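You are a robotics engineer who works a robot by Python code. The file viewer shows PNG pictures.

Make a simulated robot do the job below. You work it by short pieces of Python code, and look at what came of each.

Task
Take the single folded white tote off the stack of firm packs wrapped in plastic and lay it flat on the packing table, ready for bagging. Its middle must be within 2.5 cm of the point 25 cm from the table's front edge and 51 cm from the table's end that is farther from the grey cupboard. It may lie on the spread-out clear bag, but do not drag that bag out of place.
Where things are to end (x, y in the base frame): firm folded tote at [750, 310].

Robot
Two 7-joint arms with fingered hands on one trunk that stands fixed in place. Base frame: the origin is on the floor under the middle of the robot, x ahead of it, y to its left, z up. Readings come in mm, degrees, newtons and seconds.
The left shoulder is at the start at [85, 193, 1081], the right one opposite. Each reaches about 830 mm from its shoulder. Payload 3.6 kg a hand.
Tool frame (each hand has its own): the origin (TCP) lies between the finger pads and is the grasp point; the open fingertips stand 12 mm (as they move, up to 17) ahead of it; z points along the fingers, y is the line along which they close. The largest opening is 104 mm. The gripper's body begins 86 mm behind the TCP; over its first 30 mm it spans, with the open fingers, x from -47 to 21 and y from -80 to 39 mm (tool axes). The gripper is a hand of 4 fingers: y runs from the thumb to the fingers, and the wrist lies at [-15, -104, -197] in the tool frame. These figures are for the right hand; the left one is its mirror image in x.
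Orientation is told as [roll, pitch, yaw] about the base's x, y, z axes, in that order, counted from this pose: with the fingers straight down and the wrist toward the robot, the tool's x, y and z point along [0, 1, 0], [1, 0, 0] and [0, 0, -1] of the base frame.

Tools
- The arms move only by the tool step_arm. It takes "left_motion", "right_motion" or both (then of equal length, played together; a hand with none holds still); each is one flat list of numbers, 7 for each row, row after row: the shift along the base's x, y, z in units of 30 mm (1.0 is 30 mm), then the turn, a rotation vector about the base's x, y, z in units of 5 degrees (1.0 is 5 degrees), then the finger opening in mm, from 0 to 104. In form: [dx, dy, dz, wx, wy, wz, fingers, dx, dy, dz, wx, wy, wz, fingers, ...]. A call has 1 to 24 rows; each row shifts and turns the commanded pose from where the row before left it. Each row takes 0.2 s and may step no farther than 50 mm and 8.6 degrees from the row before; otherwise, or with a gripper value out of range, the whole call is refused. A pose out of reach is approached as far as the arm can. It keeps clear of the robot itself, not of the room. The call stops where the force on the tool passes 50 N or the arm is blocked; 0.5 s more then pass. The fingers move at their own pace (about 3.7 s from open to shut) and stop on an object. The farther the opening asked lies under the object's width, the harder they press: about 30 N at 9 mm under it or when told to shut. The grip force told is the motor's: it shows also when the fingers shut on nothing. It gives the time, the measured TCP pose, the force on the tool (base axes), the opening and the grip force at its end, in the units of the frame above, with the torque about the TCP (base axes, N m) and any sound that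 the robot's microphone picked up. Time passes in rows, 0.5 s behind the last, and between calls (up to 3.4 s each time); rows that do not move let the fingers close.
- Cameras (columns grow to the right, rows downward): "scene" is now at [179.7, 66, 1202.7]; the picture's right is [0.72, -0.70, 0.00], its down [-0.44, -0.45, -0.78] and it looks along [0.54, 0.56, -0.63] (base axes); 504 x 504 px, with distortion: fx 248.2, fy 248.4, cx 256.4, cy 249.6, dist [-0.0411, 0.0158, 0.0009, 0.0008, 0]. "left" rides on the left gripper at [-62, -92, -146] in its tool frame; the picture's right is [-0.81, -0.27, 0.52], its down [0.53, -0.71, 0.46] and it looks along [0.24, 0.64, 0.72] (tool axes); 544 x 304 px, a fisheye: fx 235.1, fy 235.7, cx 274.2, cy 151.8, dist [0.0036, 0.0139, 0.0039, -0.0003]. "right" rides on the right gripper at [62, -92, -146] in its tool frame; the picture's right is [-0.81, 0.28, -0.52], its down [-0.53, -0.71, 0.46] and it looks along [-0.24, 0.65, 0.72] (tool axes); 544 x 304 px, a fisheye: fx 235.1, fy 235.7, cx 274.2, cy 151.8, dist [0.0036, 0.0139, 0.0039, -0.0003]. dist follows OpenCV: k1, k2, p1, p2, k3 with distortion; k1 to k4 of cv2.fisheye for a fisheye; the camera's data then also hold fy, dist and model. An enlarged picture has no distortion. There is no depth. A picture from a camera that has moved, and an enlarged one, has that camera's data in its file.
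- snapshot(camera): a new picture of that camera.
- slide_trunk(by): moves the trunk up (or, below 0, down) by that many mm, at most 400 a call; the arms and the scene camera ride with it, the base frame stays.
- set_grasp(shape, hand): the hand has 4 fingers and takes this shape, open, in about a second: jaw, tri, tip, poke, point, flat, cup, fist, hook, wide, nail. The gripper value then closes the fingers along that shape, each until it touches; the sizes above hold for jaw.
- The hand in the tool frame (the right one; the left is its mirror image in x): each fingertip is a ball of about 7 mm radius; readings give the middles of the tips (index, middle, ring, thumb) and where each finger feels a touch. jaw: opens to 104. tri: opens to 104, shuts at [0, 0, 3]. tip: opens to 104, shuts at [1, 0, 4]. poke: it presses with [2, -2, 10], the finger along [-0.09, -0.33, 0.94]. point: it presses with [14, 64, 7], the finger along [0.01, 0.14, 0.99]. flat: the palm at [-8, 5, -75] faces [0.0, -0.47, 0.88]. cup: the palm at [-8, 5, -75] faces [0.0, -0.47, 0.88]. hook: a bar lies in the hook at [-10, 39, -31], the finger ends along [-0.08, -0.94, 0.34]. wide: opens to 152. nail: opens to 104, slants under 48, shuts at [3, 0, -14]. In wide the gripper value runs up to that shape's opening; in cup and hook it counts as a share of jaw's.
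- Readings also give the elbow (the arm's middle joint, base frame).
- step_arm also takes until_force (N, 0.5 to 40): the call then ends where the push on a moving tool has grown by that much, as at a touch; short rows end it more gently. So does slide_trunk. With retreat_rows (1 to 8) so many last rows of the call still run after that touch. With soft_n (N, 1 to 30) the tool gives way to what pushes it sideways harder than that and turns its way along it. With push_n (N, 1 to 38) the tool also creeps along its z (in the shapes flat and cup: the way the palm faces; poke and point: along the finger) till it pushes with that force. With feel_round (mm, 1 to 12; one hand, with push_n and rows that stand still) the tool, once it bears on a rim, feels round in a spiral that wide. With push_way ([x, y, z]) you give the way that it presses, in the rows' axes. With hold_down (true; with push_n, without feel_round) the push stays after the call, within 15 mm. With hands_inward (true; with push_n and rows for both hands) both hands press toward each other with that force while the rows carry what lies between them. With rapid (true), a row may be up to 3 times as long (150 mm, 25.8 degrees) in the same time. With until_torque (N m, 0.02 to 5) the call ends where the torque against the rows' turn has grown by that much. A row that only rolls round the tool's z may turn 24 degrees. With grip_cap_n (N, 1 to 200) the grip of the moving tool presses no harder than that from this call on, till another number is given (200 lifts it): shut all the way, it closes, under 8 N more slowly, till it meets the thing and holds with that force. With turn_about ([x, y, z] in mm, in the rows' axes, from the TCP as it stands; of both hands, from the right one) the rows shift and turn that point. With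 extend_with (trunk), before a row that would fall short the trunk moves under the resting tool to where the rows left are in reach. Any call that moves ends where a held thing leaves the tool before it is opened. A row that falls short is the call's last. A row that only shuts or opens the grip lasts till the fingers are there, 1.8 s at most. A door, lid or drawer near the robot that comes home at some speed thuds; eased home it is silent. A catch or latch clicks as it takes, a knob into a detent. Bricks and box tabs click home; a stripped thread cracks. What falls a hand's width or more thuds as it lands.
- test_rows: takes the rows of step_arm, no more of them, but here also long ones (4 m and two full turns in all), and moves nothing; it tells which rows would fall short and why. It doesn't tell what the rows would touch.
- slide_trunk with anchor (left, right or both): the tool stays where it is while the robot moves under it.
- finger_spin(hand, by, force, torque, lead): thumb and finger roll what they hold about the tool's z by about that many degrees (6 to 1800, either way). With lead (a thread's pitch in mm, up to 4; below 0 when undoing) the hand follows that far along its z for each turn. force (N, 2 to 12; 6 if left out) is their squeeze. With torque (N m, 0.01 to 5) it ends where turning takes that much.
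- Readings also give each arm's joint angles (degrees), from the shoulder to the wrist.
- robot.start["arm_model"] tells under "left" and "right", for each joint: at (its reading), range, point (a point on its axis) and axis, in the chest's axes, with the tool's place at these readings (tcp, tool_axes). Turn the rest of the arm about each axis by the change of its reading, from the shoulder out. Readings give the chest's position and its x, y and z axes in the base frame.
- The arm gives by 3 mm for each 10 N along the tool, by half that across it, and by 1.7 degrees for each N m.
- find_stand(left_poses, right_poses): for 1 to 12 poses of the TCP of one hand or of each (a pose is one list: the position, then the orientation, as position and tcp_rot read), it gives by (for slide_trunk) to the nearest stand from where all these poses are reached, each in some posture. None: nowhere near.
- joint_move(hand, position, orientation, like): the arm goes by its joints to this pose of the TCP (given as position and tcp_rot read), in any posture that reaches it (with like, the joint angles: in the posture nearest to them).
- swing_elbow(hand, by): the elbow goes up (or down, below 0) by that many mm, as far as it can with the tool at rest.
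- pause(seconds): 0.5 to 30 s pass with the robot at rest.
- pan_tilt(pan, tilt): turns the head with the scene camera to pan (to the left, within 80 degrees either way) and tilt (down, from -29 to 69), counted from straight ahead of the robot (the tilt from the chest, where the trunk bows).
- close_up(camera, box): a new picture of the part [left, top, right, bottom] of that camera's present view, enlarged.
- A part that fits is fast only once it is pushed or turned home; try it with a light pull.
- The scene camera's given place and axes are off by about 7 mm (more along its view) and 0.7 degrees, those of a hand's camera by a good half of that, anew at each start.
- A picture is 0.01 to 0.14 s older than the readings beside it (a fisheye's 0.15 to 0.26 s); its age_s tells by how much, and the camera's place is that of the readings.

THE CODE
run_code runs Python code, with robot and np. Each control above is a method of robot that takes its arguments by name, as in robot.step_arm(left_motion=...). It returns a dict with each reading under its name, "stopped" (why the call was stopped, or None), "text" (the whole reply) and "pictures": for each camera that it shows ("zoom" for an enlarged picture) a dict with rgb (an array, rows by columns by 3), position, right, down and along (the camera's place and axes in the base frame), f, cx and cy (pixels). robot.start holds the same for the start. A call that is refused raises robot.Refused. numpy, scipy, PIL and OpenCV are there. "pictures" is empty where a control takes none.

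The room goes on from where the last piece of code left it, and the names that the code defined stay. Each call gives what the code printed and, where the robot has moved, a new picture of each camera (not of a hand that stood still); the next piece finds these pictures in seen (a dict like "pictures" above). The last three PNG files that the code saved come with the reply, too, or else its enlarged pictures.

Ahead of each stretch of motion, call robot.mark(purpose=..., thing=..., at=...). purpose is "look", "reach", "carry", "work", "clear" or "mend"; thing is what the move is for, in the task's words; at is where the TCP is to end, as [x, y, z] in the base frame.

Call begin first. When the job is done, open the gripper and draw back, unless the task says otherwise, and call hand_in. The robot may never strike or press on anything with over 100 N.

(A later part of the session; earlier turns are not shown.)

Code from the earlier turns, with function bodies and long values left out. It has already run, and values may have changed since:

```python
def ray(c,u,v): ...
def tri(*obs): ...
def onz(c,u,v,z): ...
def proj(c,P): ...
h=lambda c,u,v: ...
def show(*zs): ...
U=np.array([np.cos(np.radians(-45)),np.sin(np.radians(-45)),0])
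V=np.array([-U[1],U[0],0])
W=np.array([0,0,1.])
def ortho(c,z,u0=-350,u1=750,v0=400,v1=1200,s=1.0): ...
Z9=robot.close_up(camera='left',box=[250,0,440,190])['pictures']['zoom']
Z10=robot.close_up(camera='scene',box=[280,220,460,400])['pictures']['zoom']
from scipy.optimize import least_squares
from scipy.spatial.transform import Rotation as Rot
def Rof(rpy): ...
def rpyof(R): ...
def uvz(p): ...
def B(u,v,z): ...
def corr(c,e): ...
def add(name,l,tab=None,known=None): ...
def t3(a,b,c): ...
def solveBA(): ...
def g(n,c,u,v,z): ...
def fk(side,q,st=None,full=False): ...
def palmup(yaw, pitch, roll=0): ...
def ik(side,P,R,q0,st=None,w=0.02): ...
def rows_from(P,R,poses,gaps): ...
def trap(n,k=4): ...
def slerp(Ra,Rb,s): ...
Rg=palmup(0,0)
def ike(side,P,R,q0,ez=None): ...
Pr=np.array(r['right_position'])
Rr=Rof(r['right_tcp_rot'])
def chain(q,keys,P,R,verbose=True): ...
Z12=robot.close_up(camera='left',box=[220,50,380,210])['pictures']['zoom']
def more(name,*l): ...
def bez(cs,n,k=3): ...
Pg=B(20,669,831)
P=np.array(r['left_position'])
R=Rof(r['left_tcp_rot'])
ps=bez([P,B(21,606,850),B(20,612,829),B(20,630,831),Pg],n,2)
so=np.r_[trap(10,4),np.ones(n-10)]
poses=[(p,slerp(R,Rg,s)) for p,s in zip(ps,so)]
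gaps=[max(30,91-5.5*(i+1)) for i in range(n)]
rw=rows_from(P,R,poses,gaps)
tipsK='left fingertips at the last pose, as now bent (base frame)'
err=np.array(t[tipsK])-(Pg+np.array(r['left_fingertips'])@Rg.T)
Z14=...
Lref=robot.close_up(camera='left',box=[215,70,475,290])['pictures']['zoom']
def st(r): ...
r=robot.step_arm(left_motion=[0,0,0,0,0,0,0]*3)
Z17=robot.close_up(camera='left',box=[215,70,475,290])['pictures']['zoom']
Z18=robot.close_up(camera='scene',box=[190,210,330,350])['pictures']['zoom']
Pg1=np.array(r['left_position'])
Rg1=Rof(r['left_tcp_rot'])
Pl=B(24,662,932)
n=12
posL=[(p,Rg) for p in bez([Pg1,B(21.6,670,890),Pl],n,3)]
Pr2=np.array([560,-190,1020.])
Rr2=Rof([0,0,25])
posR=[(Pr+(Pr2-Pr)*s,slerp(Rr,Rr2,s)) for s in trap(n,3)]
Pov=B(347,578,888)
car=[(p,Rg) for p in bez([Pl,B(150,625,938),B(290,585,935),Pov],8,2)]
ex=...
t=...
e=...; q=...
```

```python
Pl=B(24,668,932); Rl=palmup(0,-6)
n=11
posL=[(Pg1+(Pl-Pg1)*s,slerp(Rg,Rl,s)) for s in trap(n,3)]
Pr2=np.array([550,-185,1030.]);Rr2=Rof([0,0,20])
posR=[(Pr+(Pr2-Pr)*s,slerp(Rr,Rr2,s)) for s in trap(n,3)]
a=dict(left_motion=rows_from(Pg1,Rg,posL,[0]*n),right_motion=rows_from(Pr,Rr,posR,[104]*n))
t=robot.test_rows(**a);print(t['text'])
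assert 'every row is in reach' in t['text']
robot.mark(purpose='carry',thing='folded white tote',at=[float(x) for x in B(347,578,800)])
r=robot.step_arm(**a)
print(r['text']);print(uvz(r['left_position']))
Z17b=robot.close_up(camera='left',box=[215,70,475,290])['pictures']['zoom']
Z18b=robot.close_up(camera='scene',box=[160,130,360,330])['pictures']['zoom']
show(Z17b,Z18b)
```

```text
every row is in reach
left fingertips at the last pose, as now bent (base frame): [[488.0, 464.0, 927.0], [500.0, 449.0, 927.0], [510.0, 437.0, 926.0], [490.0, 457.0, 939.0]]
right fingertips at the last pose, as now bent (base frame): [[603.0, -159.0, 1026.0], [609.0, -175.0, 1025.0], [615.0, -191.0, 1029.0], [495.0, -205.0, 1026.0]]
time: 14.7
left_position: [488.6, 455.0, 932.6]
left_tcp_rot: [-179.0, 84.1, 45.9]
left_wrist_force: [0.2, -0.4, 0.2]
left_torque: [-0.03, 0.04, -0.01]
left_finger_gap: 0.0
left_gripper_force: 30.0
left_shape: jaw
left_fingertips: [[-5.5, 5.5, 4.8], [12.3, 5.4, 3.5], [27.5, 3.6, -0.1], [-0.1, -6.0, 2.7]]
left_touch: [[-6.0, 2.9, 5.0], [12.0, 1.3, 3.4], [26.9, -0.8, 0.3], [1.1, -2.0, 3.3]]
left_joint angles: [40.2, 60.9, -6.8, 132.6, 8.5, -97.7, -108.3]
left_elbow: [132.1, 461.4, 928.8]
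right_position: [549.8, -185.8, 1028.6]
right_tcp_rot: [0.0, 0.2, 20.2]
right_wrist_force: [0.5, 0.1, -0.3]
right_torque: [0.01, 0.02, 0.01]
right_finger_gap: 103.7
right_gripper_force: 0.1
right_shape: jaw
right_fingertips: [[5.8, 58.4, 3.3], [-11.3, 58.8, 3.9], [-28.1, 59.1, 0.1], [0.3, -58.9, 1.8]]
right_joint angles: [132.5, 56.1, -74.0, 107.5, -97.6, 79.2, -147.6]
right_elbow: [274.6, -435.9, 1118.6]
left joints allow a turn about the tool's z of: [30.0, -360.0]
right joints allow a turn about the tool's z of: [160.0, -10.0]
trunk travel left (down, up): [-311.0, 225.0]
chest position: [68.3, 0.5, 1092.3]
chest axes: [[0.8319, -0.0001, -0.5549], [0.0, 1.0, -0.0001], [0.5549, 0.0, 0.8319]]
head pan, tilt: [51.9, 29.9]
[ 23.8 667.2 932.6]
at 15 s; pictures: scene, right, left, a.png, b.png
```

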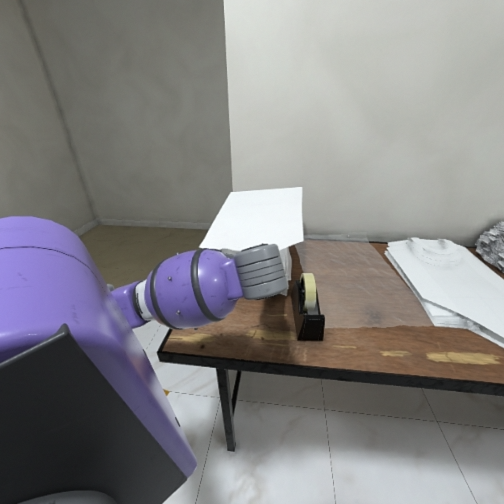

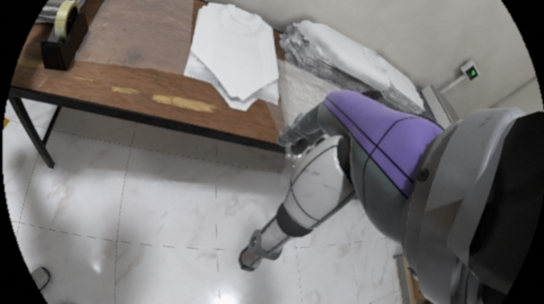

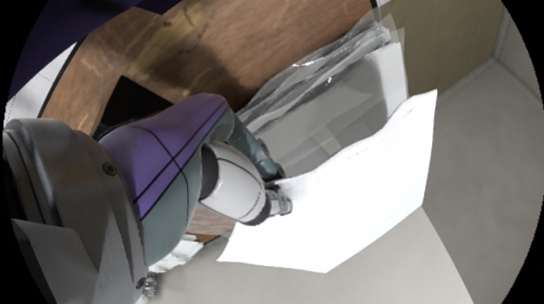

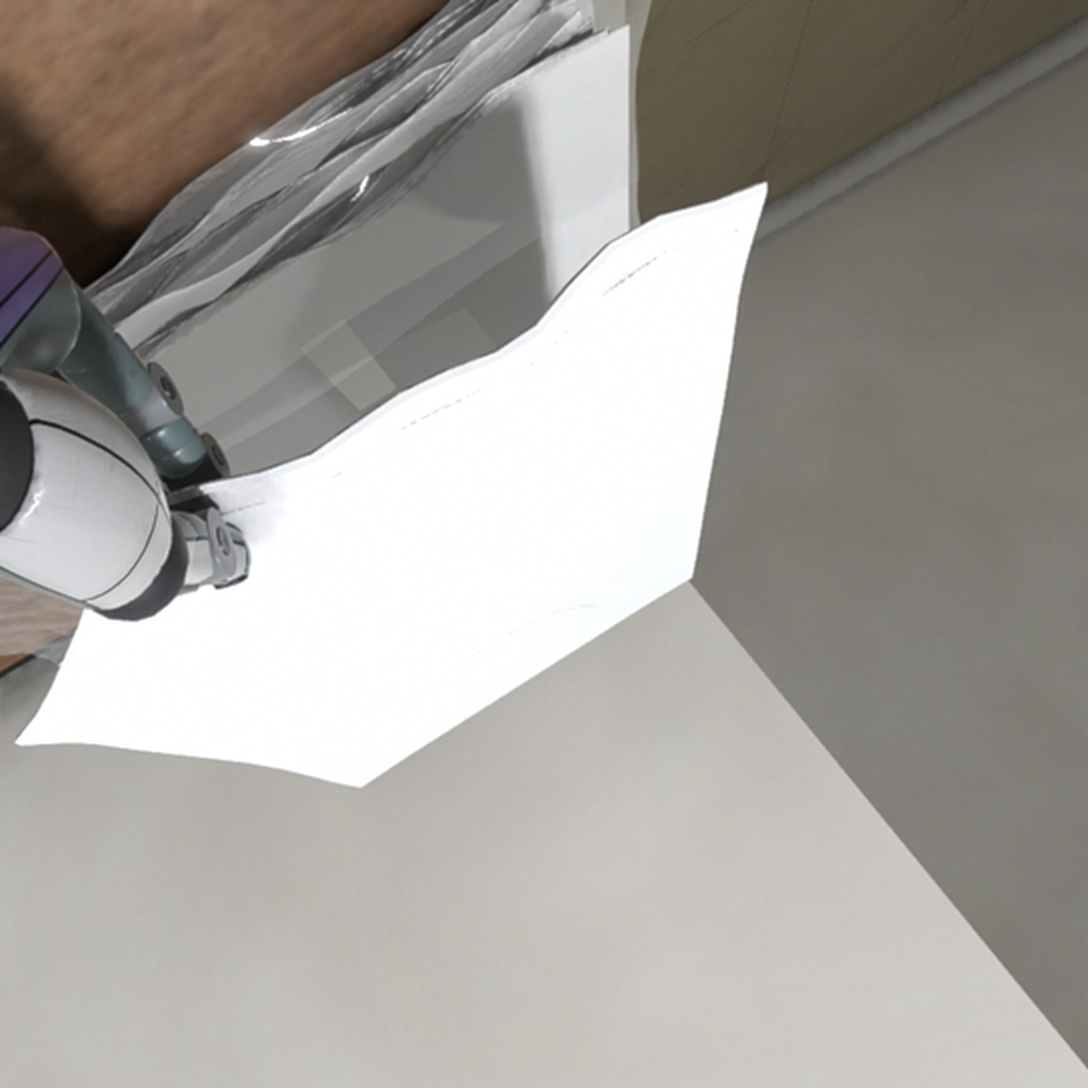

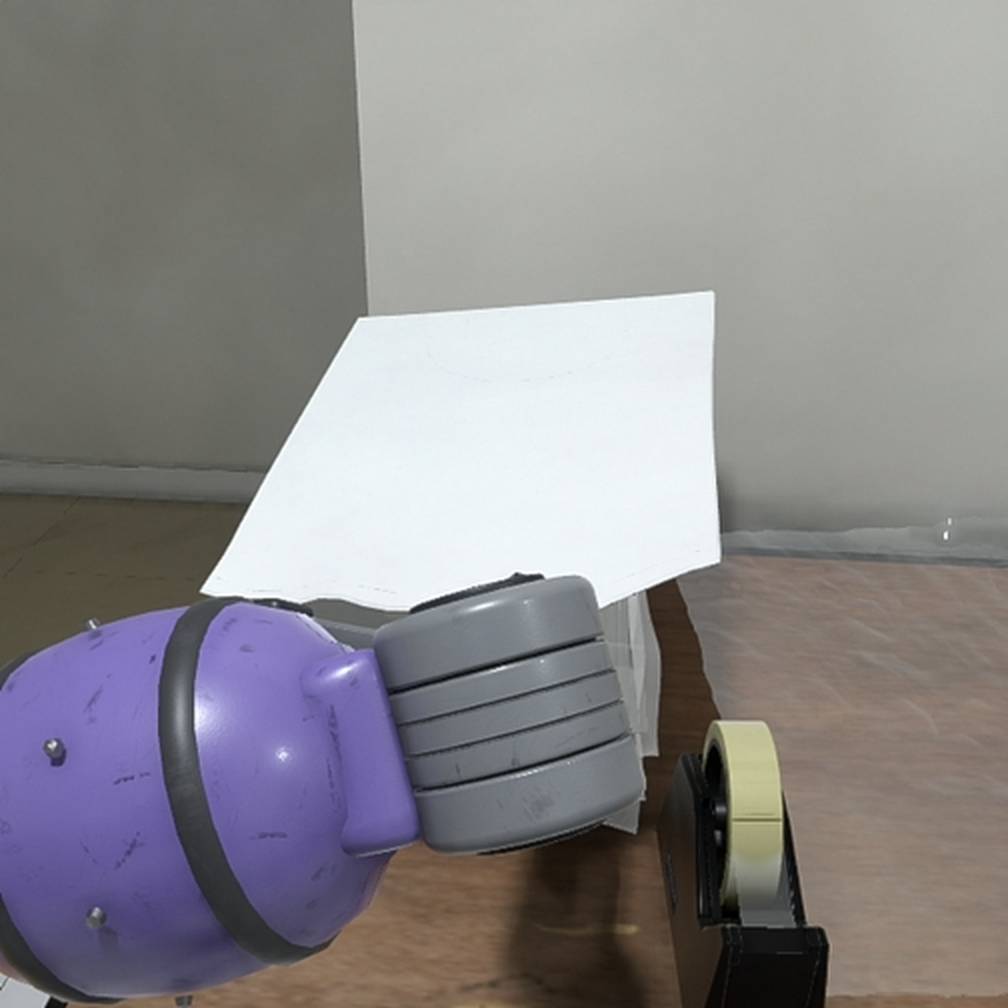

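```python
more('FL',('left',Lref,(836,206)));more('BL',('left',Lref,(733,586)));more('BR',('left',Lref,(366,757)));more('FR',('left',Lref,(14,701)));more('packFL',('left',Lref,(903,204)))
E,ZT,PT=solveBA()
for k in ('FL','FR','BR','BL','b1','b2','dFR','pileFL','ptop','pf3'): print(k,uvz(PT[k]))
TM={k:PT[k].copy() for k in ('FL','FR','BR','BL','b1','b2')}
TM['grip']=Pg1+Rg1@[0,0,3]-np.array([0,0,2.])
def fit_tote(ob,grip=None,flat=None,x0=None):
    c0=TM['grip']
    def X(x,k): return Rot.from_rotvec(np.radians(x[3]*U+x[4]*V+x[5]*W)).apply(TM[k]-c0)+x[:3]
    def f(x):
        o=[]
        for k,n,c,p in ob: o+=list(proj(corr(c,E[n]),X(x,k))[0]-(np.array(p)/2-.25))
        if grip is not None: o+=list((x[:3]-grip)/2)
        return np.array(o)
    s=least_squares(f,np.r_[grip if x0 is None else x0,0,0,0])
    print('res',s.fun.round(1));print('rot about U,V,W',s.x[3:].round(1))
    out={k:X(s.x,k) for k in TM}
    print({k:tuple(map(float,uvz(v))) for k,v in out.items()})
    return out
Pn=np.array(r['left_position']);Rn=Rof(r['left_tcp_rot'])
ob=[('FL','left',Z17b,(767,182)),('BL','left',Z17b,(692,578)),('BR','left',Z17b,(360,788)),('FR','left',Z17b,(15,743)),
    ('FL','scene',Z18b,(200,592)),('BL','scene',Z18b,(358,318)),('BR','scene',Z18b,(714,291)),('FR','scene',Z18b,(720,563))]
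TW=fit_tote(ob,Pn+Rn@[0,0,3])
for i in range(4): p,e=tri(h(corr(ob[i][2],E['left']),*ob[i][3]),h(corr(ob[i+4][2],E['scene']),*ob[i+4][3])); print(ob[i][0],uvz(p),e)
```

```text
cost 92.60793272721116 199 zt 750.0396503775776 +- 1.0087764067215115
{'scene': array([ -2.77,   3.11, -11.64,   0.03,   0.05,   0.36]), 'left': array([-4.61, -3.68, -1.35, -0.53,  0.4 , -0.31]), 'right': array([ 1.36,  2.03, -6.15, -0.03, -0.13, -0.29])}
FL [-142.7  685.1  830.5]
FR [114.6 691.6 834.2]
BR [ 113.6 1031.4  832.6]
BL [-139.7 1023.1  834.4]
b1 [ 24.6 642.8 827.7]
b2 [ 38.3 645.1 828.2]
dFR [175.3 573.8 750.5]
pileFL [459.  650.8 748.8]
ptop [457.4 729.8 771.9]
pf3 [ 451.2 1019.9  752.1]
res [-0.2  0.5  0.8 -0.3 -1.2 -0.2 -1.  -0.2  0.3  0.2 -0.3  0.5 -0.3 -0.7
 -1.4 -0.7  0.   0.9  0.2]
rot about U,V,W [ 6.  -6.9 -2. ]
{'FL': (-140.2, 689.7, 916.1), 'FR': (114.8, 685.0, 950.8), 'BR': (123.9, 1022.9, 985.3), 'BL': (-127.8, 1025.1, 956.5), 'b1': (24.9, 641.0, 928.6), 'b2': (38.5, 642.6, 930.9), 'grip': (22.5, 671.6, 933.3)}
FL [-141.   690.7  915.6] [0.1, 0.1]
BL [-127.8 1028.2  956.1] [0.2, 0.2]
BR [ 123.6 1023.6  985.2] [1.3, 1.3]
FR [116.1 686.9 949.9] [0.7, 0.7]
at 15 s; pictures: none, as the robot has not moved
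```

```python
Rrel=Rot.from_rotvec(np.radians(6.0*U-6.9*V-2.0*W)).as_matrix()
Rflat=Rrel.T@Rn
inhand={k:Rn.T@(v-Pn) for k,v in TW.items()}
def Rh(tilt,yaw=0): return Rot.from_rotvec(np.radians(yaw)*W).as_matrix()@Rot.from_rotvec(-np.radians(tilt)*U).as_matrix()@Rflat
n=20
Pov=B(348,578,848)
ps=bez([Pn,B(170,668,950),B(340,625,950),B(349,580,925),Pov],n,4)
sA=np.r_[trap(14,4),np.ones(n-14)]; sB=np.r_[np.zeros(12),trap(n-12,3)]
poses=[(p,Rot.from_rotvec(-np.radians(12*b)*U).as_matrix()@slerp(Rn,Rh(-4),a_)) for p,a_,b in zip(ps,sA,sB)]
q=np.array(r['left_joint angles'])
for p,Rx in poses:
    q,e=ike('left',p,Rx,q); print(uvz(p),'FL',uvz(p+Rx@inhand['FL']),'BL',uvz(p+Rx@inhand['BL']),'BR',uvz(p+Rx@inhand['BR']),'kn',uvz(p+Rx@[40,43,-70]),q[5].round(),fk('left',q,full=True)[2][3][2].round())
rwC=rows_from(Pn,Rn,poses,[0]*n)
print(robot.test_rows(left_motion=rwC)['text'])
```

```text
[ 28.  667.2 933.1] FL [-136.1  689.6  917. ] BL [-123.8 1025.   957.1] BR [ 128.  1023.1  985.4] kn [ 67.7 602.  883. ] -99.0 927.0
[ 38.2 667.1 934.2] FL [-125.9  689.2  918.9] BL [-114.  1024.7  958.4] BR [ 138.  1023.2  985.6] kn [ 77.8 601.9 884.1] -100.0 921.0
[ 54.5 666.7 935.9] FL [-109.8  688.3  921.8] BL [ -98.4 1023.9  960.5] BR [ 153.8 1023.1  985.7] kn [ 93.9 601.4 885.6] -103.0 913.0
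[ 76.9 665.5 938. ] FL [-87.7 686.5 925.5] BL [ -77.1 1022.3  963. ] BR [ 175.4 1022.4  985.6] kn [115.9 600.2 887.4] -106.0 904.0
[101.  663.5 939.8] FL [-63.7 683.9 929.2] BL [ -54.  1019.8  965.5] BR [ 198.7 1021.   985.1] kn [139.7 598.2 889.1] -108.0 899.0
[125.1 660.8 941.3] FL [-39.8 680.6 932.5] BL [ -30.9 1016.6  967.5] BR [ 221.9 1018.8  984.3] kn [163.5 595.5 890.3] -110.0 895.0
[149.1 657.5 942.4] FL [-16.  676.5 935.4] BL [  -7.9 1012.7  969.2] BR [ 245.1 1015.9  983. ] kn [187.2 592.1 891.2] -112.0 894.0
[173.1 653.4 943. ] FL [  7.8 671.8 937.8] BL [  15.  1008.2  970.4] BR [ 268.1 1012.4  981.4] kn [210.8 588.  891.6] -113.0 895.0
[196.9 648.6 943.1] FL [ 31.5 666.4 939.7] BL [  37.8 1002.9  971.1] BR [ 291.  1008.   979.1] kn [234.2 583.2 891.5] -114.0 897.0
[220.5 643.1 942.5] FL [ 55.  660.2 941. ] BL [ 60.4 996.8 971.2] BR [ 313.7 1002.9  976.3] kn [257.5 577.6 890.7] -114.0 899.0
[243.9 636.6 941.1] FL [ 78.3 653.2 941.3] BL [ 82.8 989.9 970.4] BR [336.2 996.9 972.8] kn [280.6 571.1 889.1] -115.0 903.0
[266.8 629.2 938.6] FL [101.3 645.4 940. ] BL [105.2 982.2 968.3] BR [358.5 989.9 968.7] kn [303.3 563.7 886.4] -114.0 906.0
[289.2 620.7 934.4] FL [123.6 636.6 936.4] BL [127.1 973.7 961.2] BR [380.4 981.8 960.3] kn [325.5 554.7 882.7] -114.0 909.0
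[310.3 610.9 927.6] FL [144.7 626.7 929.6] BL [148.  964.3 946.7] BR [401.3 972.5 945.1] kn [346.5 543.7 877.3] -114.0 913.0
[328.7 599.8 916.4] FL [163.2 615.8 917.9] BL [166.4 953.7 923.2] BR [419.7 961.8 921.4] kn [365.  531.  868.6] -113.0 914.0
[341.6 589.  899.1] FL [176. 605. 900.] BL [179.3 942.9 892.2] BR [432.6 951.  890. ] kn [377.9 518.3 854. ] -112.0 912.0
[346.9 581.9 878.6] FL [181.3 597.8 878.9] BL [184.6 935.2 858. ] BR [437.9 943.2 855.5] kn [383.2 509.5 836.3] -111.0 907.0
[348.  579.  862.5] FL [182.4 595.  862.2] BL [185.7 931.4 829.6] BR [439.  939.3 826.8] kn [384.2 505.2 822.7] -110.0 902.0
[348.  578.2 852.2] FL [182.5 594.1 851.6] BL [185.8 929.7 811.6] BR [439.1 937.6 808.6] kn [384.3 503.5 814.1] -109.0 900.0
[348. 578. 848.] FL [182.4 594.  847.2] BL [185.7 929.2 804.1] BR [439.  937.  801.1] kn [384.3 503.  810.5] -109.0 898.0
every row is in reach
left fingertips at the last pose, as now bent (base frame): [[653.0, 171.0, 842.0], [664.0, 157.0, 841.0], [674.0, 144.0, 840.0], [658.0, 165.0, 853.0]]
at 15 s; pictures: scene
```

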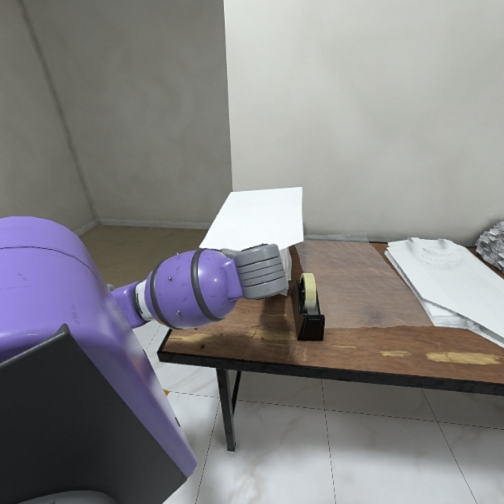

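```python
Pov=B(350,578,848)
ps=bez([Pn,B(170,668,950),B(341,625,950),B(351,580,925),Pov],n,4)
poses=[(p,Rx) for p,(_,Rx) in zip(ps,poses)]
rwC=rows_from(Pn,Rn,poses,[0]*n)
assert 'every row is in reach' in robot.test_rows(left_motion=rwC)['text']
r=robot.step_arm(left_motion=rwC); st(r)
Za=robot.close_up(camera='left',box=[215,70,475,290])['pictures']['zoom']
Zb=robot.close_up(camera='scene',box=[280,200,480,400])['pictures']['zoom']
Zc=robot.close_up(camera='right',box=[70,0,230,130])['pictures']['zoom']
show(Za,Zb,Zc)
```

```text
stopped None
time: 19.2
left_position: [656.9, 161.6, 846.9]
left_tcp_rot: [-42.4, 79.2, -176.4]
left_wrist_force: [0.3, -0.6, 0.4]
left_torque: [-0.04, 0.02, 0.02]
left_finger_gap: 0.0
left_gripper_force: 29.6
left_shape: jaw
left_fingertips: [[-5.5, 5.5, 4.8], [10.0, 5.5, 3.2], [27.5, 3.6, -0.1], [-0.1, -6.0, 2.7]]
left_touch: [[-6.1, 2.6, 5.2], [9.4, 0.8, 2.9], [26.9, -0.7, -0.6], [1.1, -1.6, 3.1]]
left_joint angles: [85.0, 4.3, -45.6, 74.7, -9.5, -108.8, -109.1]
left_elbow: [341.8, 194.1, 900.3]
left joints allow a turn about the tool's z of: [70.0, -120.0]
uvz [350.2 578.8 846.9]
at 19 s; pictures: scene, left, a.png, b.png, c.png
```

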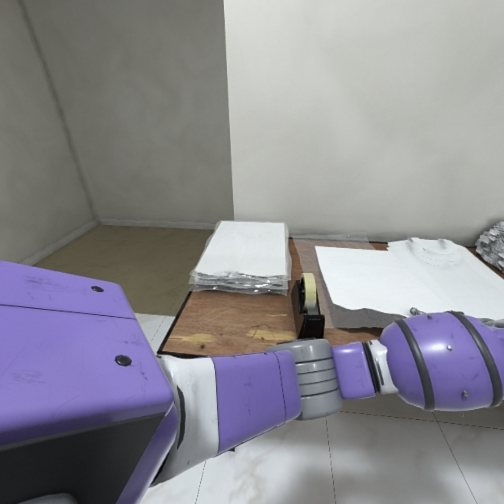

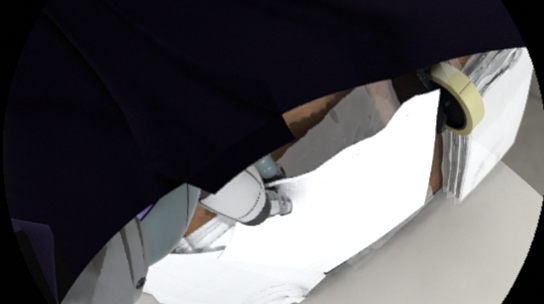

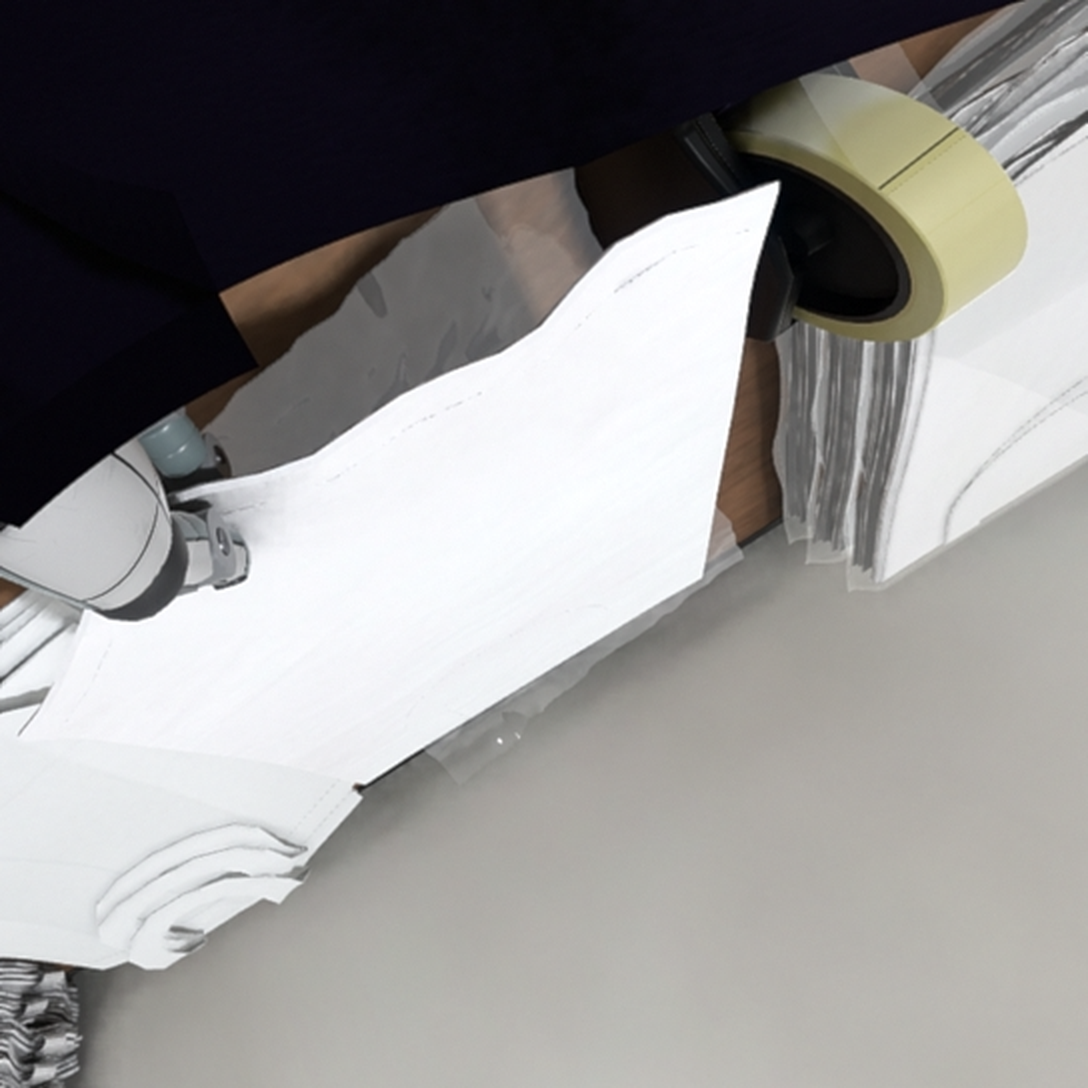

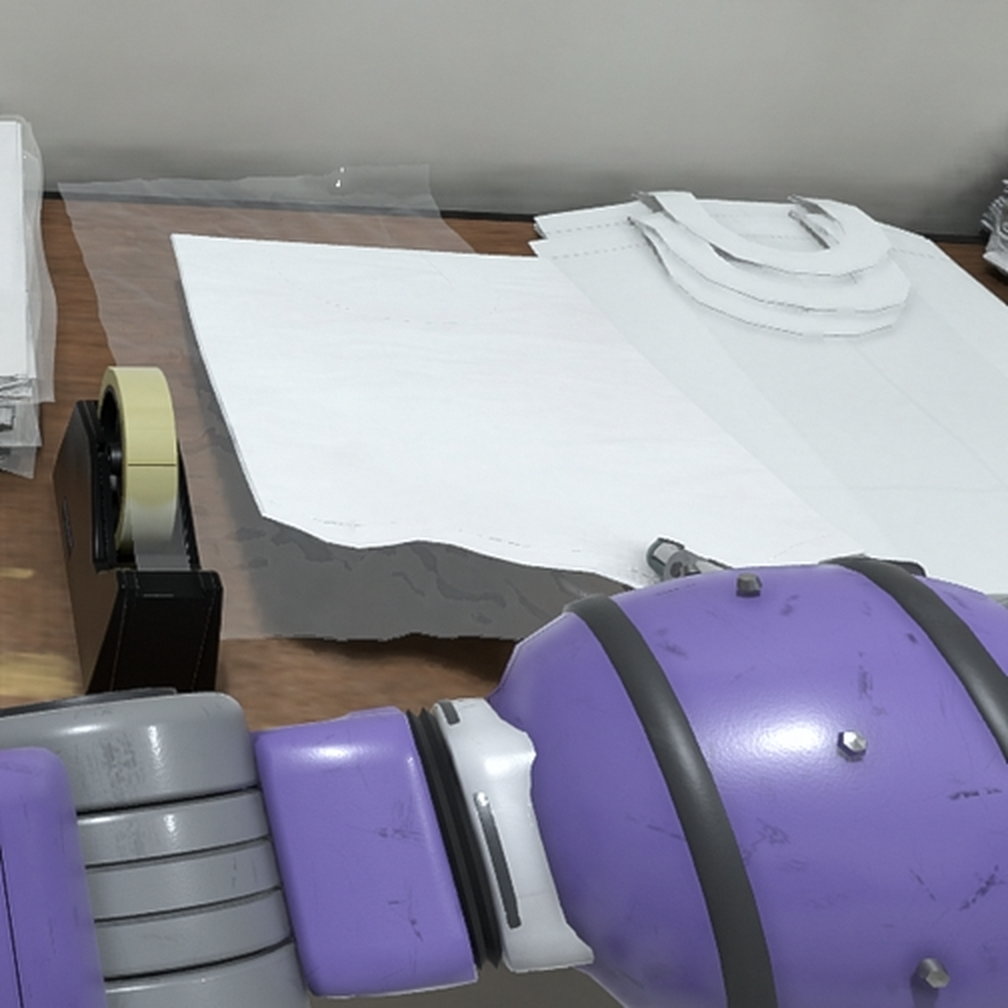

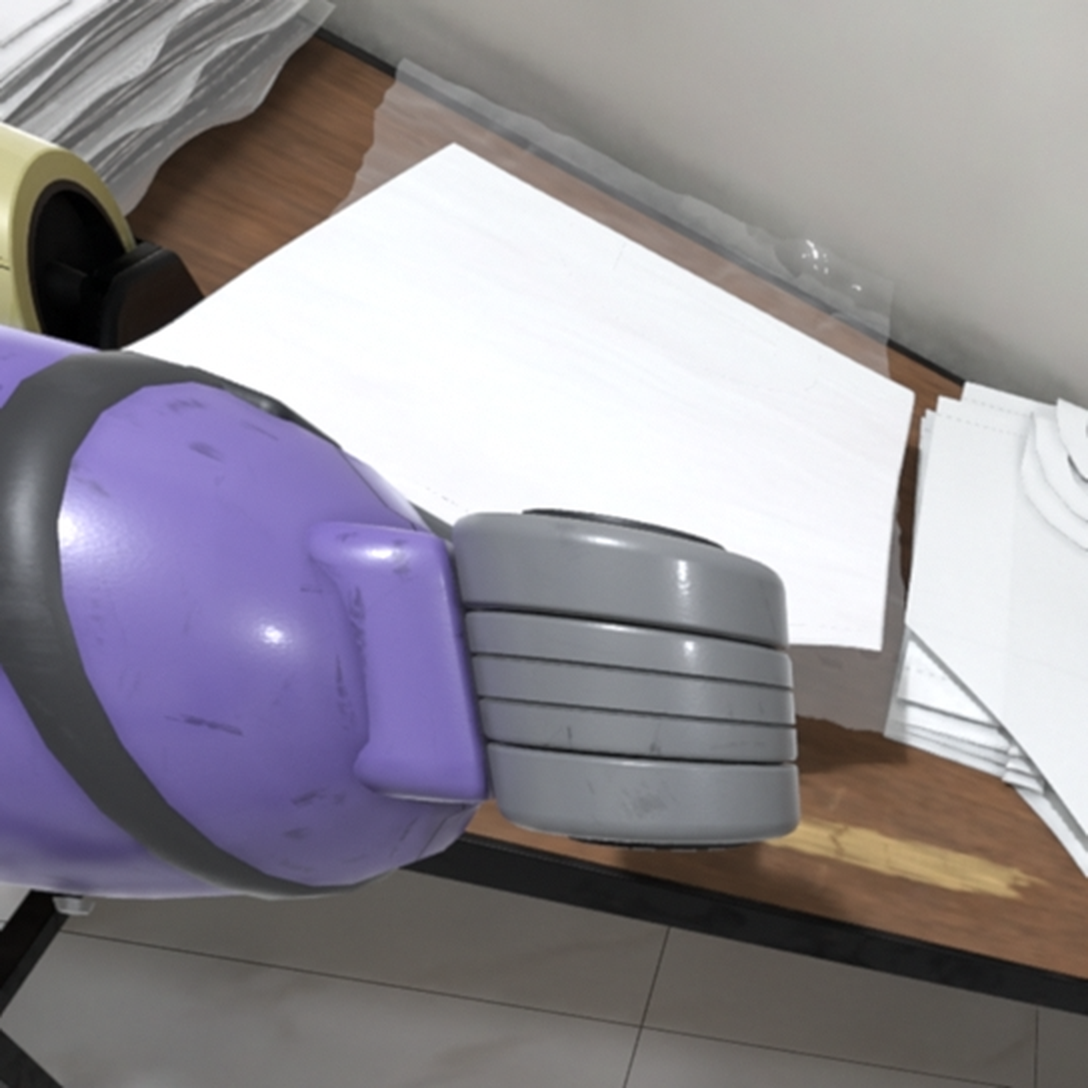

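```python
Pn=np.array(r['left_position']);Rn=Rof(r['left_tcp_rot'])
ob=[('FL','left',Za,(779,181)),('BL','left',Za,(702,577)),('BR','left',Za,(366,786)),('FR','left',Za,(17,737)),
    ('FL','scene',Zb,(263,514)),('BL','scene',Zb,(172,234)),('BL','right',Zc,(453,143)),('BR','right',Zc,(914,394)),('FR','right',Zc,(881,650))]
TW=fit_tote(ob,Pn+Rn@[0,0,3])
print('pile from right',g('right',Zc,884,735,750),g('right',Zc,921,418,752),g('right',Zc,906,624,772))
print('pile tri',[uvz(tri(h(corr(Zc,E['right']),*a_),h(corr(Z10,E['scene']),*b),h(corr(Z9,E['left']),*c))[0]) for a_,b,c in [((884,735),(861,591),(577,400)),((906,624),(791,433),(428,394)),((926,409),(575,175),(78,488))]])
print('seamR',uvz(tri(h(corr(Za,E['left']),879,189),h(corr(Zb,E['scene']),177,465))[0]))
def camgap(q):
    p,Rx,pts=fk('left',q,full=True); c=p+Rx@[-62,-92,-146]; w=pts[5]; d=pts[4]-w; d/=np.linalg.norm(d)
    return round(float((c-w)@d)),round(float(np.linalg.norm(np.cross(c-w,d))))
q0=np.array(r['left_joint angles']);print('now',camgap(q0),'lift',camgap([40.2,60.9,-6.8,132.6,8.5,-97.7,-108.3]),'grasp',camgap([32.5,56.7,-10.7,124.4,4.0,-87.3,-104.0]))
q=q0
for v,z,tl in [(578,805,8),(580,795,15),(582,785,25),(585,780,35),(590,785,45),(550,785,45),(550,780,35)]:
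    q,e=ike('left',B(350,v,z),Rh(tl),q);print(v,z,tl,q.round(),round(e,1),camgap(q))
# finger side profile in the tool frame (index joints), from the left camera
def ontoolx(c,px,x):
    o,d=ray(*h(corr(c,E['left']),*px)); M=np.stack([c['right'],c['down'],c['along']],1)
    Mt=Rn.T@np.stack([Za['right'],Za['down'],Za['along']],1); Rt=M@Mt.T; pt=c['position']-Rt@(Rn.T@(Za['position']-Pn))
    o=Rt.T@(o-pt); d=Rt.T@d; return (o+d*(x-o[0])/d[0]).round(1)
print('open104 PIP,DIP',ontoolx(Z12,(242,540),-20),ontoolx(Z12,(312,596),-16))
print('open30',ontoolx(Z14,(345,157),-20),ontoolx(Z14,(445,293),-16),'thumb IP',ontoolx(Z14,(528,705),-12))
print('shut',ontoolx(Z17,(172,389),-20),ontoolx(Z17,(224,457),-16),'thumb IP',ontoolx(Z17,(227,544),-12))
```

```text
res [-0.8  1.8  1.4  0.2 -1.6 -1.4 -1.2  1.7 -2.6  1.3  2.   0.  -1.6 -0.1
 -0.5 -0.4 -1.8  0.7 -0.7  1.3  0.3]
rot about U,V,W [-7.8  1.2  0.7]
{'FL': (182.9, 592.3, 849.9), 'FR': (440.1, 602.0, 847.3), 'BR': (434.5, 938.4, 799.4), 'BL': (181.4, 927.7, 807.8), 'b1': (350.7, 551.8, 849.3), 'b2': (364.4, 554.3, 849.2), 'grip': (347.3, 582.6, 847.0)}
pile from right [457.3 649.8 750. ] [ 444.8 1002.2  752. ] [457.1 728.8 772. ]
pile tri [array([457.6, 649.8, 749.9]), array([457.1, 729.8, 771.9]), array([ 447.8, 1014.9,  754.7])]
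seamR [150.5 623.4 848.8]
now (78, 51) lift (72, 59) grasp (67, 65)
578 805 8 [  82.    4.  -47.   71.  -11. -104. -106.] 0.0 (78, 52)
580 795 15 [  83.    3.  -43.   69.   -5. -104. -109.] 0.0 (76, 54)
582 785 25 [  85.    3.  -37.   65.    2. -104. -113.] 0.0 (73, 58)
585 780 35 [  88.    2.  -32.   59.    8. -105. -117.] 0.0 (70, 62)
590 785 45 [  94.    1.  -27.   49.   14. -106. -122.] 0.0 (65, 67)
550 785 45 [  88.    0.  -28.   60.   14. -112. -118.] 0.0 (72, 59)
550 780 35 [  85.    1.  -33.   66.    7. -110. -114.] 0.0 (75, 56)
open104 PIP,DIP [-20.   40.3 -41.1] [-16.   56.  -11.3]
open30 [-20.   34.4 -37.2] [-16.   32.6  -7. ] thumb IP [-12.  -30.6 -19.3]
shut [-20.   19.1 -37.1] [-16.   16.5  -5.7] thumb IP [-12.  -12.6 -15.8]
at 19 s; pictures: none, as the robot has not moved
```

```python
R1=Rot.from_rotvec(np.radians(-4.0*U-1.0*V)).as_matrix()@Rn
P1=B(352,584,826)
inh={k:Rn.T@(v-Pn) for k,v in TW.items()}
print({k:tuple(map(float,uvz(P1+R1@v))) for k,v in inh.items()})
n=6
poses=[(Pn+(P1-Pn)*s,slerp(Rn,R1,s)) for s in trap(n,3)]
rw=rows_from(Pn,Rn,poses,[0]*n)
assert 'every row is in reach' in robot.test_rows(left_motion=rw)['text']
r=robot.step_arm(left_motion=rw); st(r)
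def three():
    global Za,Zb,Zc
    Za=robot.close_up(camera='left',box=[215,70,475,290])['pictures']['zoom']
    Zb=robot.close_up(camera='scene',box=[280,200,480,400])['pictures']['zoom']
    Zc=robot.close_up(camera='right',box=[70,0,230,130])['pictures']['zoom']
    show(Za,Zb,Zc)
three()
```

```text
{'FL': (184.7, 597.6, 825.1), 'FR': (441.9, 607.3, 826.3), 'BR': (437.3, 939.5, 755.0), 'BL': (184.1, 929.2, 759.7), 'b1': (352.4, 557.3, 830.3), 'b2': (366.2, 559.8, 830.3), 'grip': (349.1, 587.9, 825.8)}
stopped None
time: 20.8
left_position: [661.8, 164.9, 827.7]
left_tcp_rot: [-29.1, 76.8, -163.4]
left_wrist_force: [-0.6, -0.2, -0.7]
left_torque: [-0.01, 0.0, 0.01]
left_finger_gap: 0.0
left_gripper_force: 30.3
left_shape: jaw
left_fingertips: [[-5.5, 5.5, 4.8], [10.0, 5.5, 3.2], [27.5, 3.6, -0.1], [-0.1, -6.0, 2.7]]
left_touch: [[-6.6, 4.0, 4.6], [9.7, 0.7, 2.7], [26.8, -0.8, 0.2], [0.7, -1.5, 2.7]]
left_joint angles: [84.5, 4.0, -43.6, 71.9, -7.2, -106.0, -109.0]
left_elbow: [341.4, 197.2, 899.6]
left joints allow a turn about the tool's z of: [60.0, -120.0]
uvz [351.4 584.6 827.7]
at 21 s; pictures: scene, left, a.png, b.png, c.png
```

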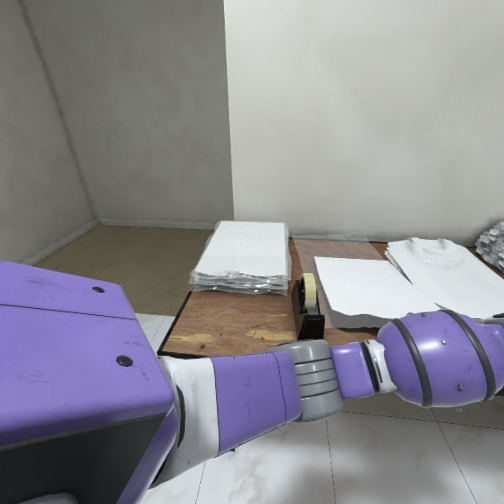

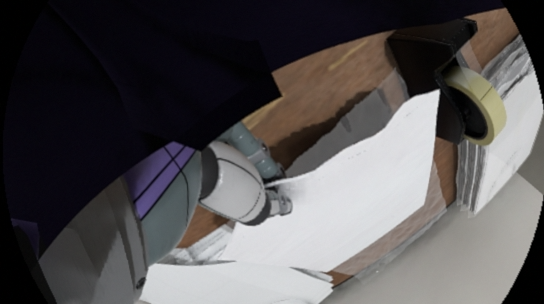

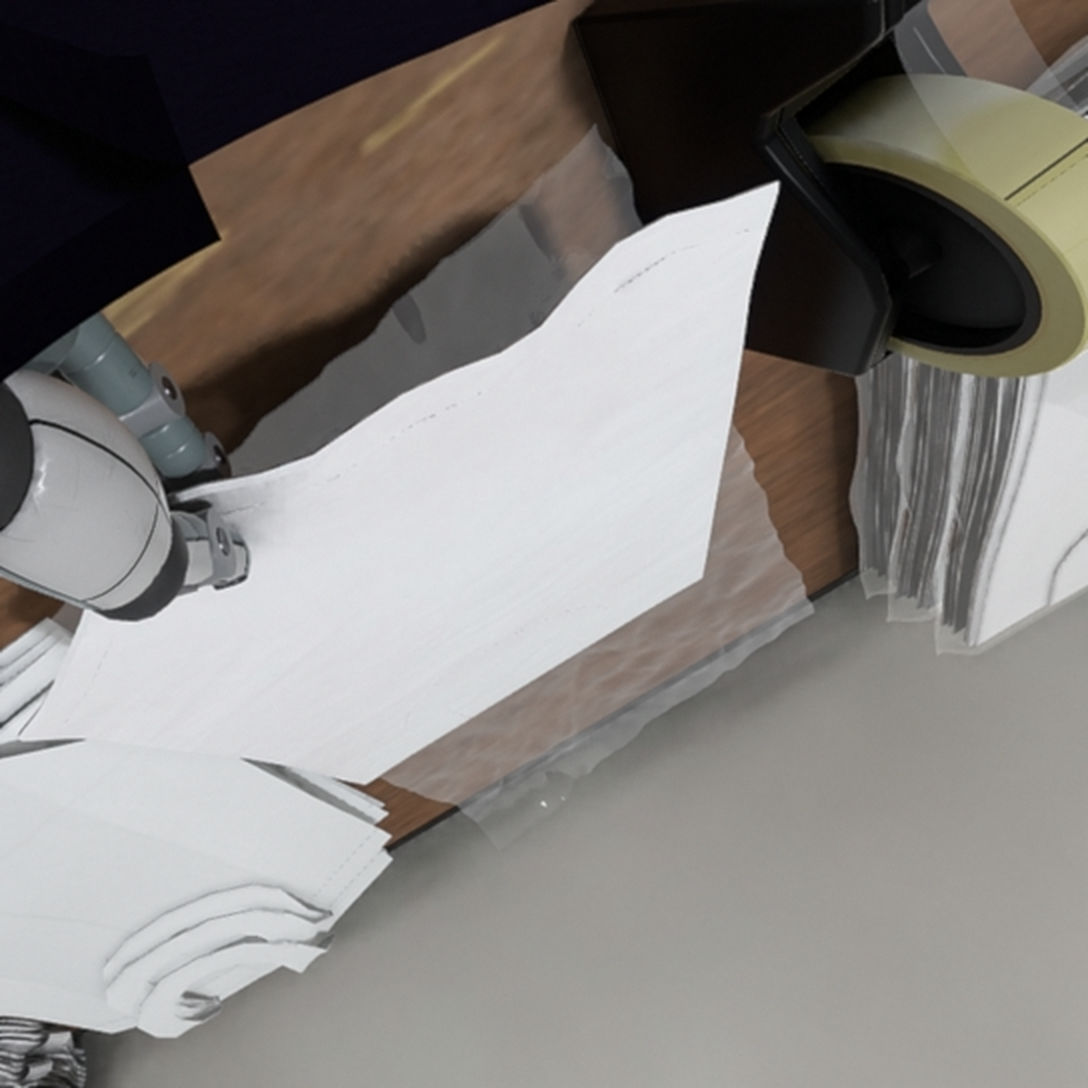

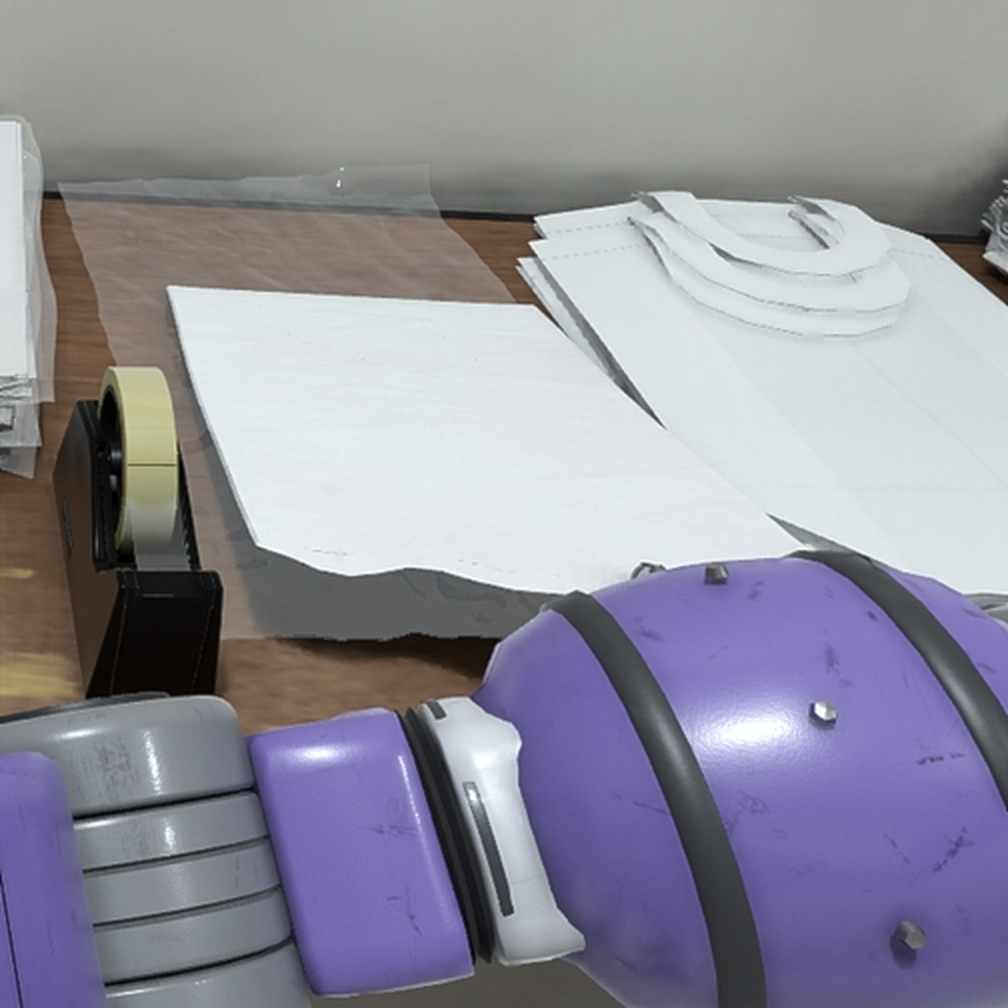

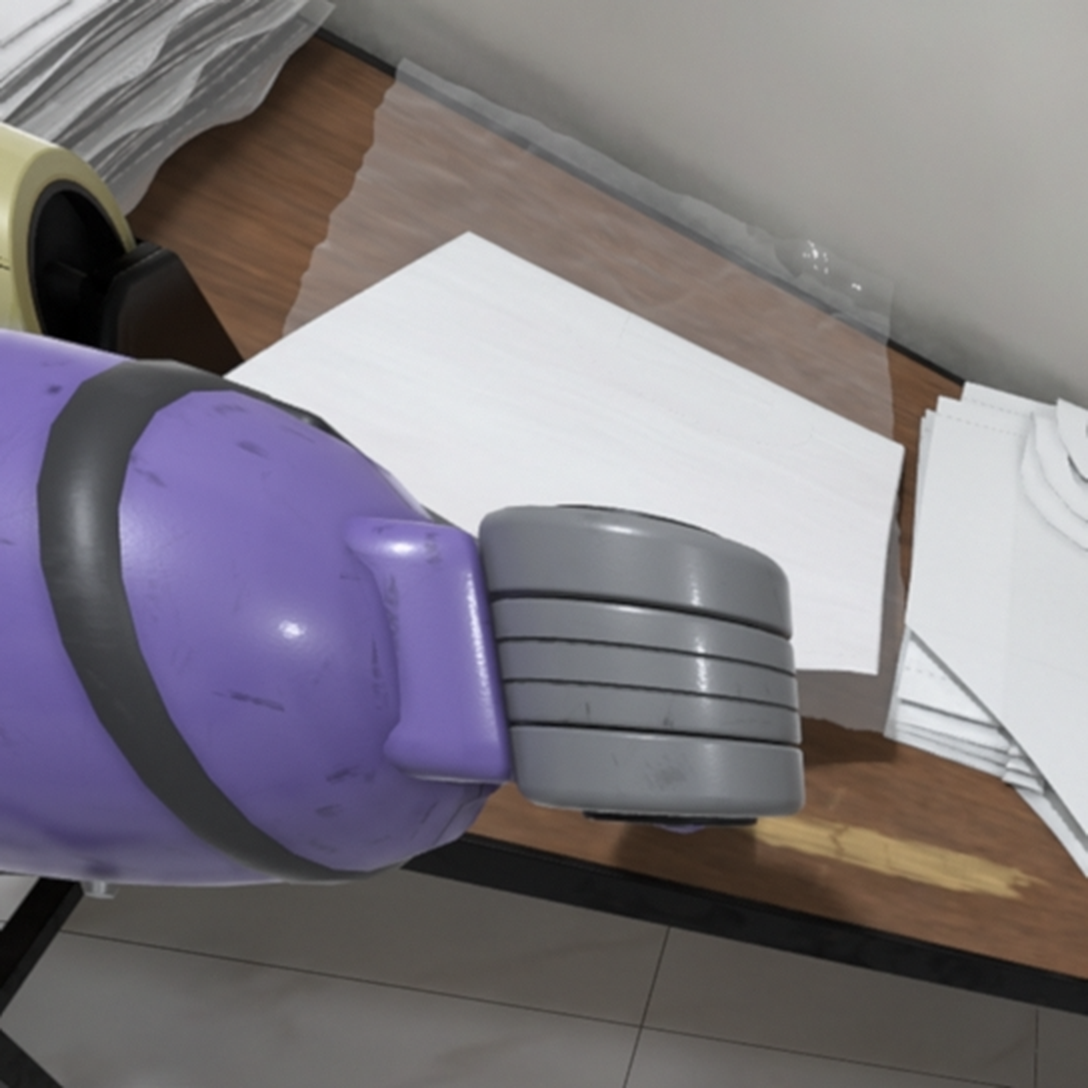

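```python
Pn=np.array(r['left_position']);Rn=Rof(r['left_tcp_rot'])
ob=[('FL','left',Za,(779,181)),('BL','left',Za,(702,577)),('BR','left',Za,(366,786)),('FR','left',Za,(17,737)),
    ('FL','scene',Zb,(255,544)),('BL','scene',Zb,(167,286)),('BR','scene',Zb,(534,305)),('BL','right',Zc,(468,232)),('BR','right',Zc,(904,447)),('FR','right',Zc,(877,674))]
TW=fit_tote(ob,Pn+Rn@[0,0,3])
f0=uvz(P1+R1@[10.5,6,3.6]);print('tip',f0)
n=20; R2=palmup(0,33,0)
gaps=[min(104,13+5.4*max(0,i-1)) for i in range(n)]
gact=[min(104,5.4*(i+1)) for i in range(n)]
sz=np.r_[trap(15,4),np.ones(n-15)]; sp=np.r_[trap(16,3),np.ones(n-16)]
poses=[];q=np.array(r['left_joint angles'])
def tipv(zf,phi):
    phi=np.radians(phi); tilt=np.arcsin((zf+7-753)/355); phi=max(phi,tilt)
    ze=zf+30*np.sin(phi)+7*np.cos(phi)
    return -np.sqrt(385**2-(ze-753)**2)+30*np.cos(phi)-7*np.sin(phi)
for i in range(n):
    Rx=slerp(R1,R2,sp[i]); pit=np.degrees(np.arcsin(-Rx[2,2])); zf=f0[2]+(766-f0[2])*sz[i]
    phi=pit+np.interp(gact[i],[0,30,91,104],[-14,-13,15,23])
    vf=f0[1]+tipv(zf,phi)-tipv(f0[2],0)
    p=B(f0[0],vf,zf)-Rx@[11,gact[i]/2+6.5,3.8]; poses.append((p,Rx))
    q,e=ike('left',p,Rx,q); print(i,gaps[i],round(pit),round(phi),'tip',round(vf,1),round(zf,1),'tcp',uvz(p),'kn',uvz(p+Rx@[40,41,-80])[2],q[5].round(),camgap(q))
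rw2=rows_from(P1,R1,poses,gaps);P2=poses[-1][0]
print(robot.test_rows(left_motion=rw2)['text'])
```

```text
res [-0.   1.7  2.3  0.1 -0.7 -1.5  0.1  1.6 -1.5  2.7  2.3  0.6  0.8  0.1
 -0.9  0.1 -0.1  0.  -1.4  1.  -0.6  1.  -0.4]
rot about U,V,W [-11.3   0.2   0.7]
{'FL': (184.7, 597.6, 825.5), 'FR': (441.8, 607.7, 827.0), 'BR': (436.8, 940.5, 758.7), 'BL': (183.6, 929.8, 763.1), 'b1': (352.5, 557.5, 830.5), 'b2': (366.2, 560.1, 830.4), 'grip': (349.1, 588.1, 826.2)}
tip [361.7 586.3 818.3]
0 13.0 12 -1 tip 586.2 817.5 tcp [351.8 584.4 828.4] kn 801.4 -106.0 (77, 53)
1 13.0 13 0 tip 585.8 815.5 tcp [352.  584.8 829.1] kn 803.6 -106.0 (76, 54)
2 18.4 15 1 tip 585.3 812.5 tcp [352.2 585.3 828.5] kn 805.5 -106.0 (76, 54)
3 23.8 16 3 tip 584.6 808.2 tcp [352.3 585.8 826.8] kn 806.4 -106.0 (76, 54)
4 29.200000000000003 18 5 tip 583.9 803.6 tcp [352.3 586.4 824.6] kn 807.0 -106.0 (76, 55)
5 34.6 19 7 tip 583.2 799.0 tcp [352.4 587.2 822.4] kn 807.5 -106.0 (75, 55)
6 40.0 21 12 tip 582.2 794.4 tcp [352.3 587.8 820.2] kn 808.0 -106.0 (75, 55)
7 45.400000000000006 23 16 tip 580.8 789.9 tcp [352.3 588.1 817.8] kn 808.4 -106.0 (75, 56)
8 50.800000000000004 24 20 tip 579.3 785.3 tcp [352.1 588.5 815.4] kn 808.8 -106.0 (74, 56)
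9 56.2 26 24 tip 577.8 780.7 tcp [352.  588.9 812.9] kn 809.1 -106.0 (74, 57)
10 61.6 27 28 tip 576.1 776.1 tcp [351.8 589.3 810.3] kn 809.3 -105.0 (74, 57)
11 67.0 29 32 tip 574.3 771.8 tcp [351.5 589.7 808. ] kn 809.7 -105.0 (73, 58)
12 72.4 30 36 tip 572.5 768.8 tcp [351.3 590.3 806.7] kn 811.2 -105.0 (73, 58)
13 77.80000000000001 32 40 tip 570.8 766.8 tcp [351.  590.9 806.5] kn 813.5 -106.0 (73, 58)
14 83.2 33 43 tip 569.4 766.0 tcp [350.8 591.6 807.6] kn 816.2 -106.0 (73, 58)
15 88.60000000000001 33 46 tip 568.2 766.0 tcp [350.7 592.1 809.8] kn 818.9 -106.0 (73, 59)
16 94.0 33 48 tip 567.0 766.0 tcp [350.7 592.4 812. ] kn 821.2 -106.0 (73, 58)
17 99.4 33 52 tip 565.5 766.0 tcp [350.7 592.4 814.3] kn 823.5 -107.0 (73, 58)
18 104 33 55 tip 564.0 766.0 tcp [350.7 592.3 816.5] kn 825.7 -107.0 (73, 58)
19 104 33 56 tip 563.6 766.0 tcp [350.7 592.2 817.1] kn 826.3 -107.0 (73, 58)
every row is in reach
left fingertips at the last pose, as now bent (base frame): [[663.0, 176.0, 811.0], [673.0, 163.0, 812.0], [684.0, 149.0, 815.0], [670.0, 175.0, 822.0]]
at 21 s; pictures: scene
```

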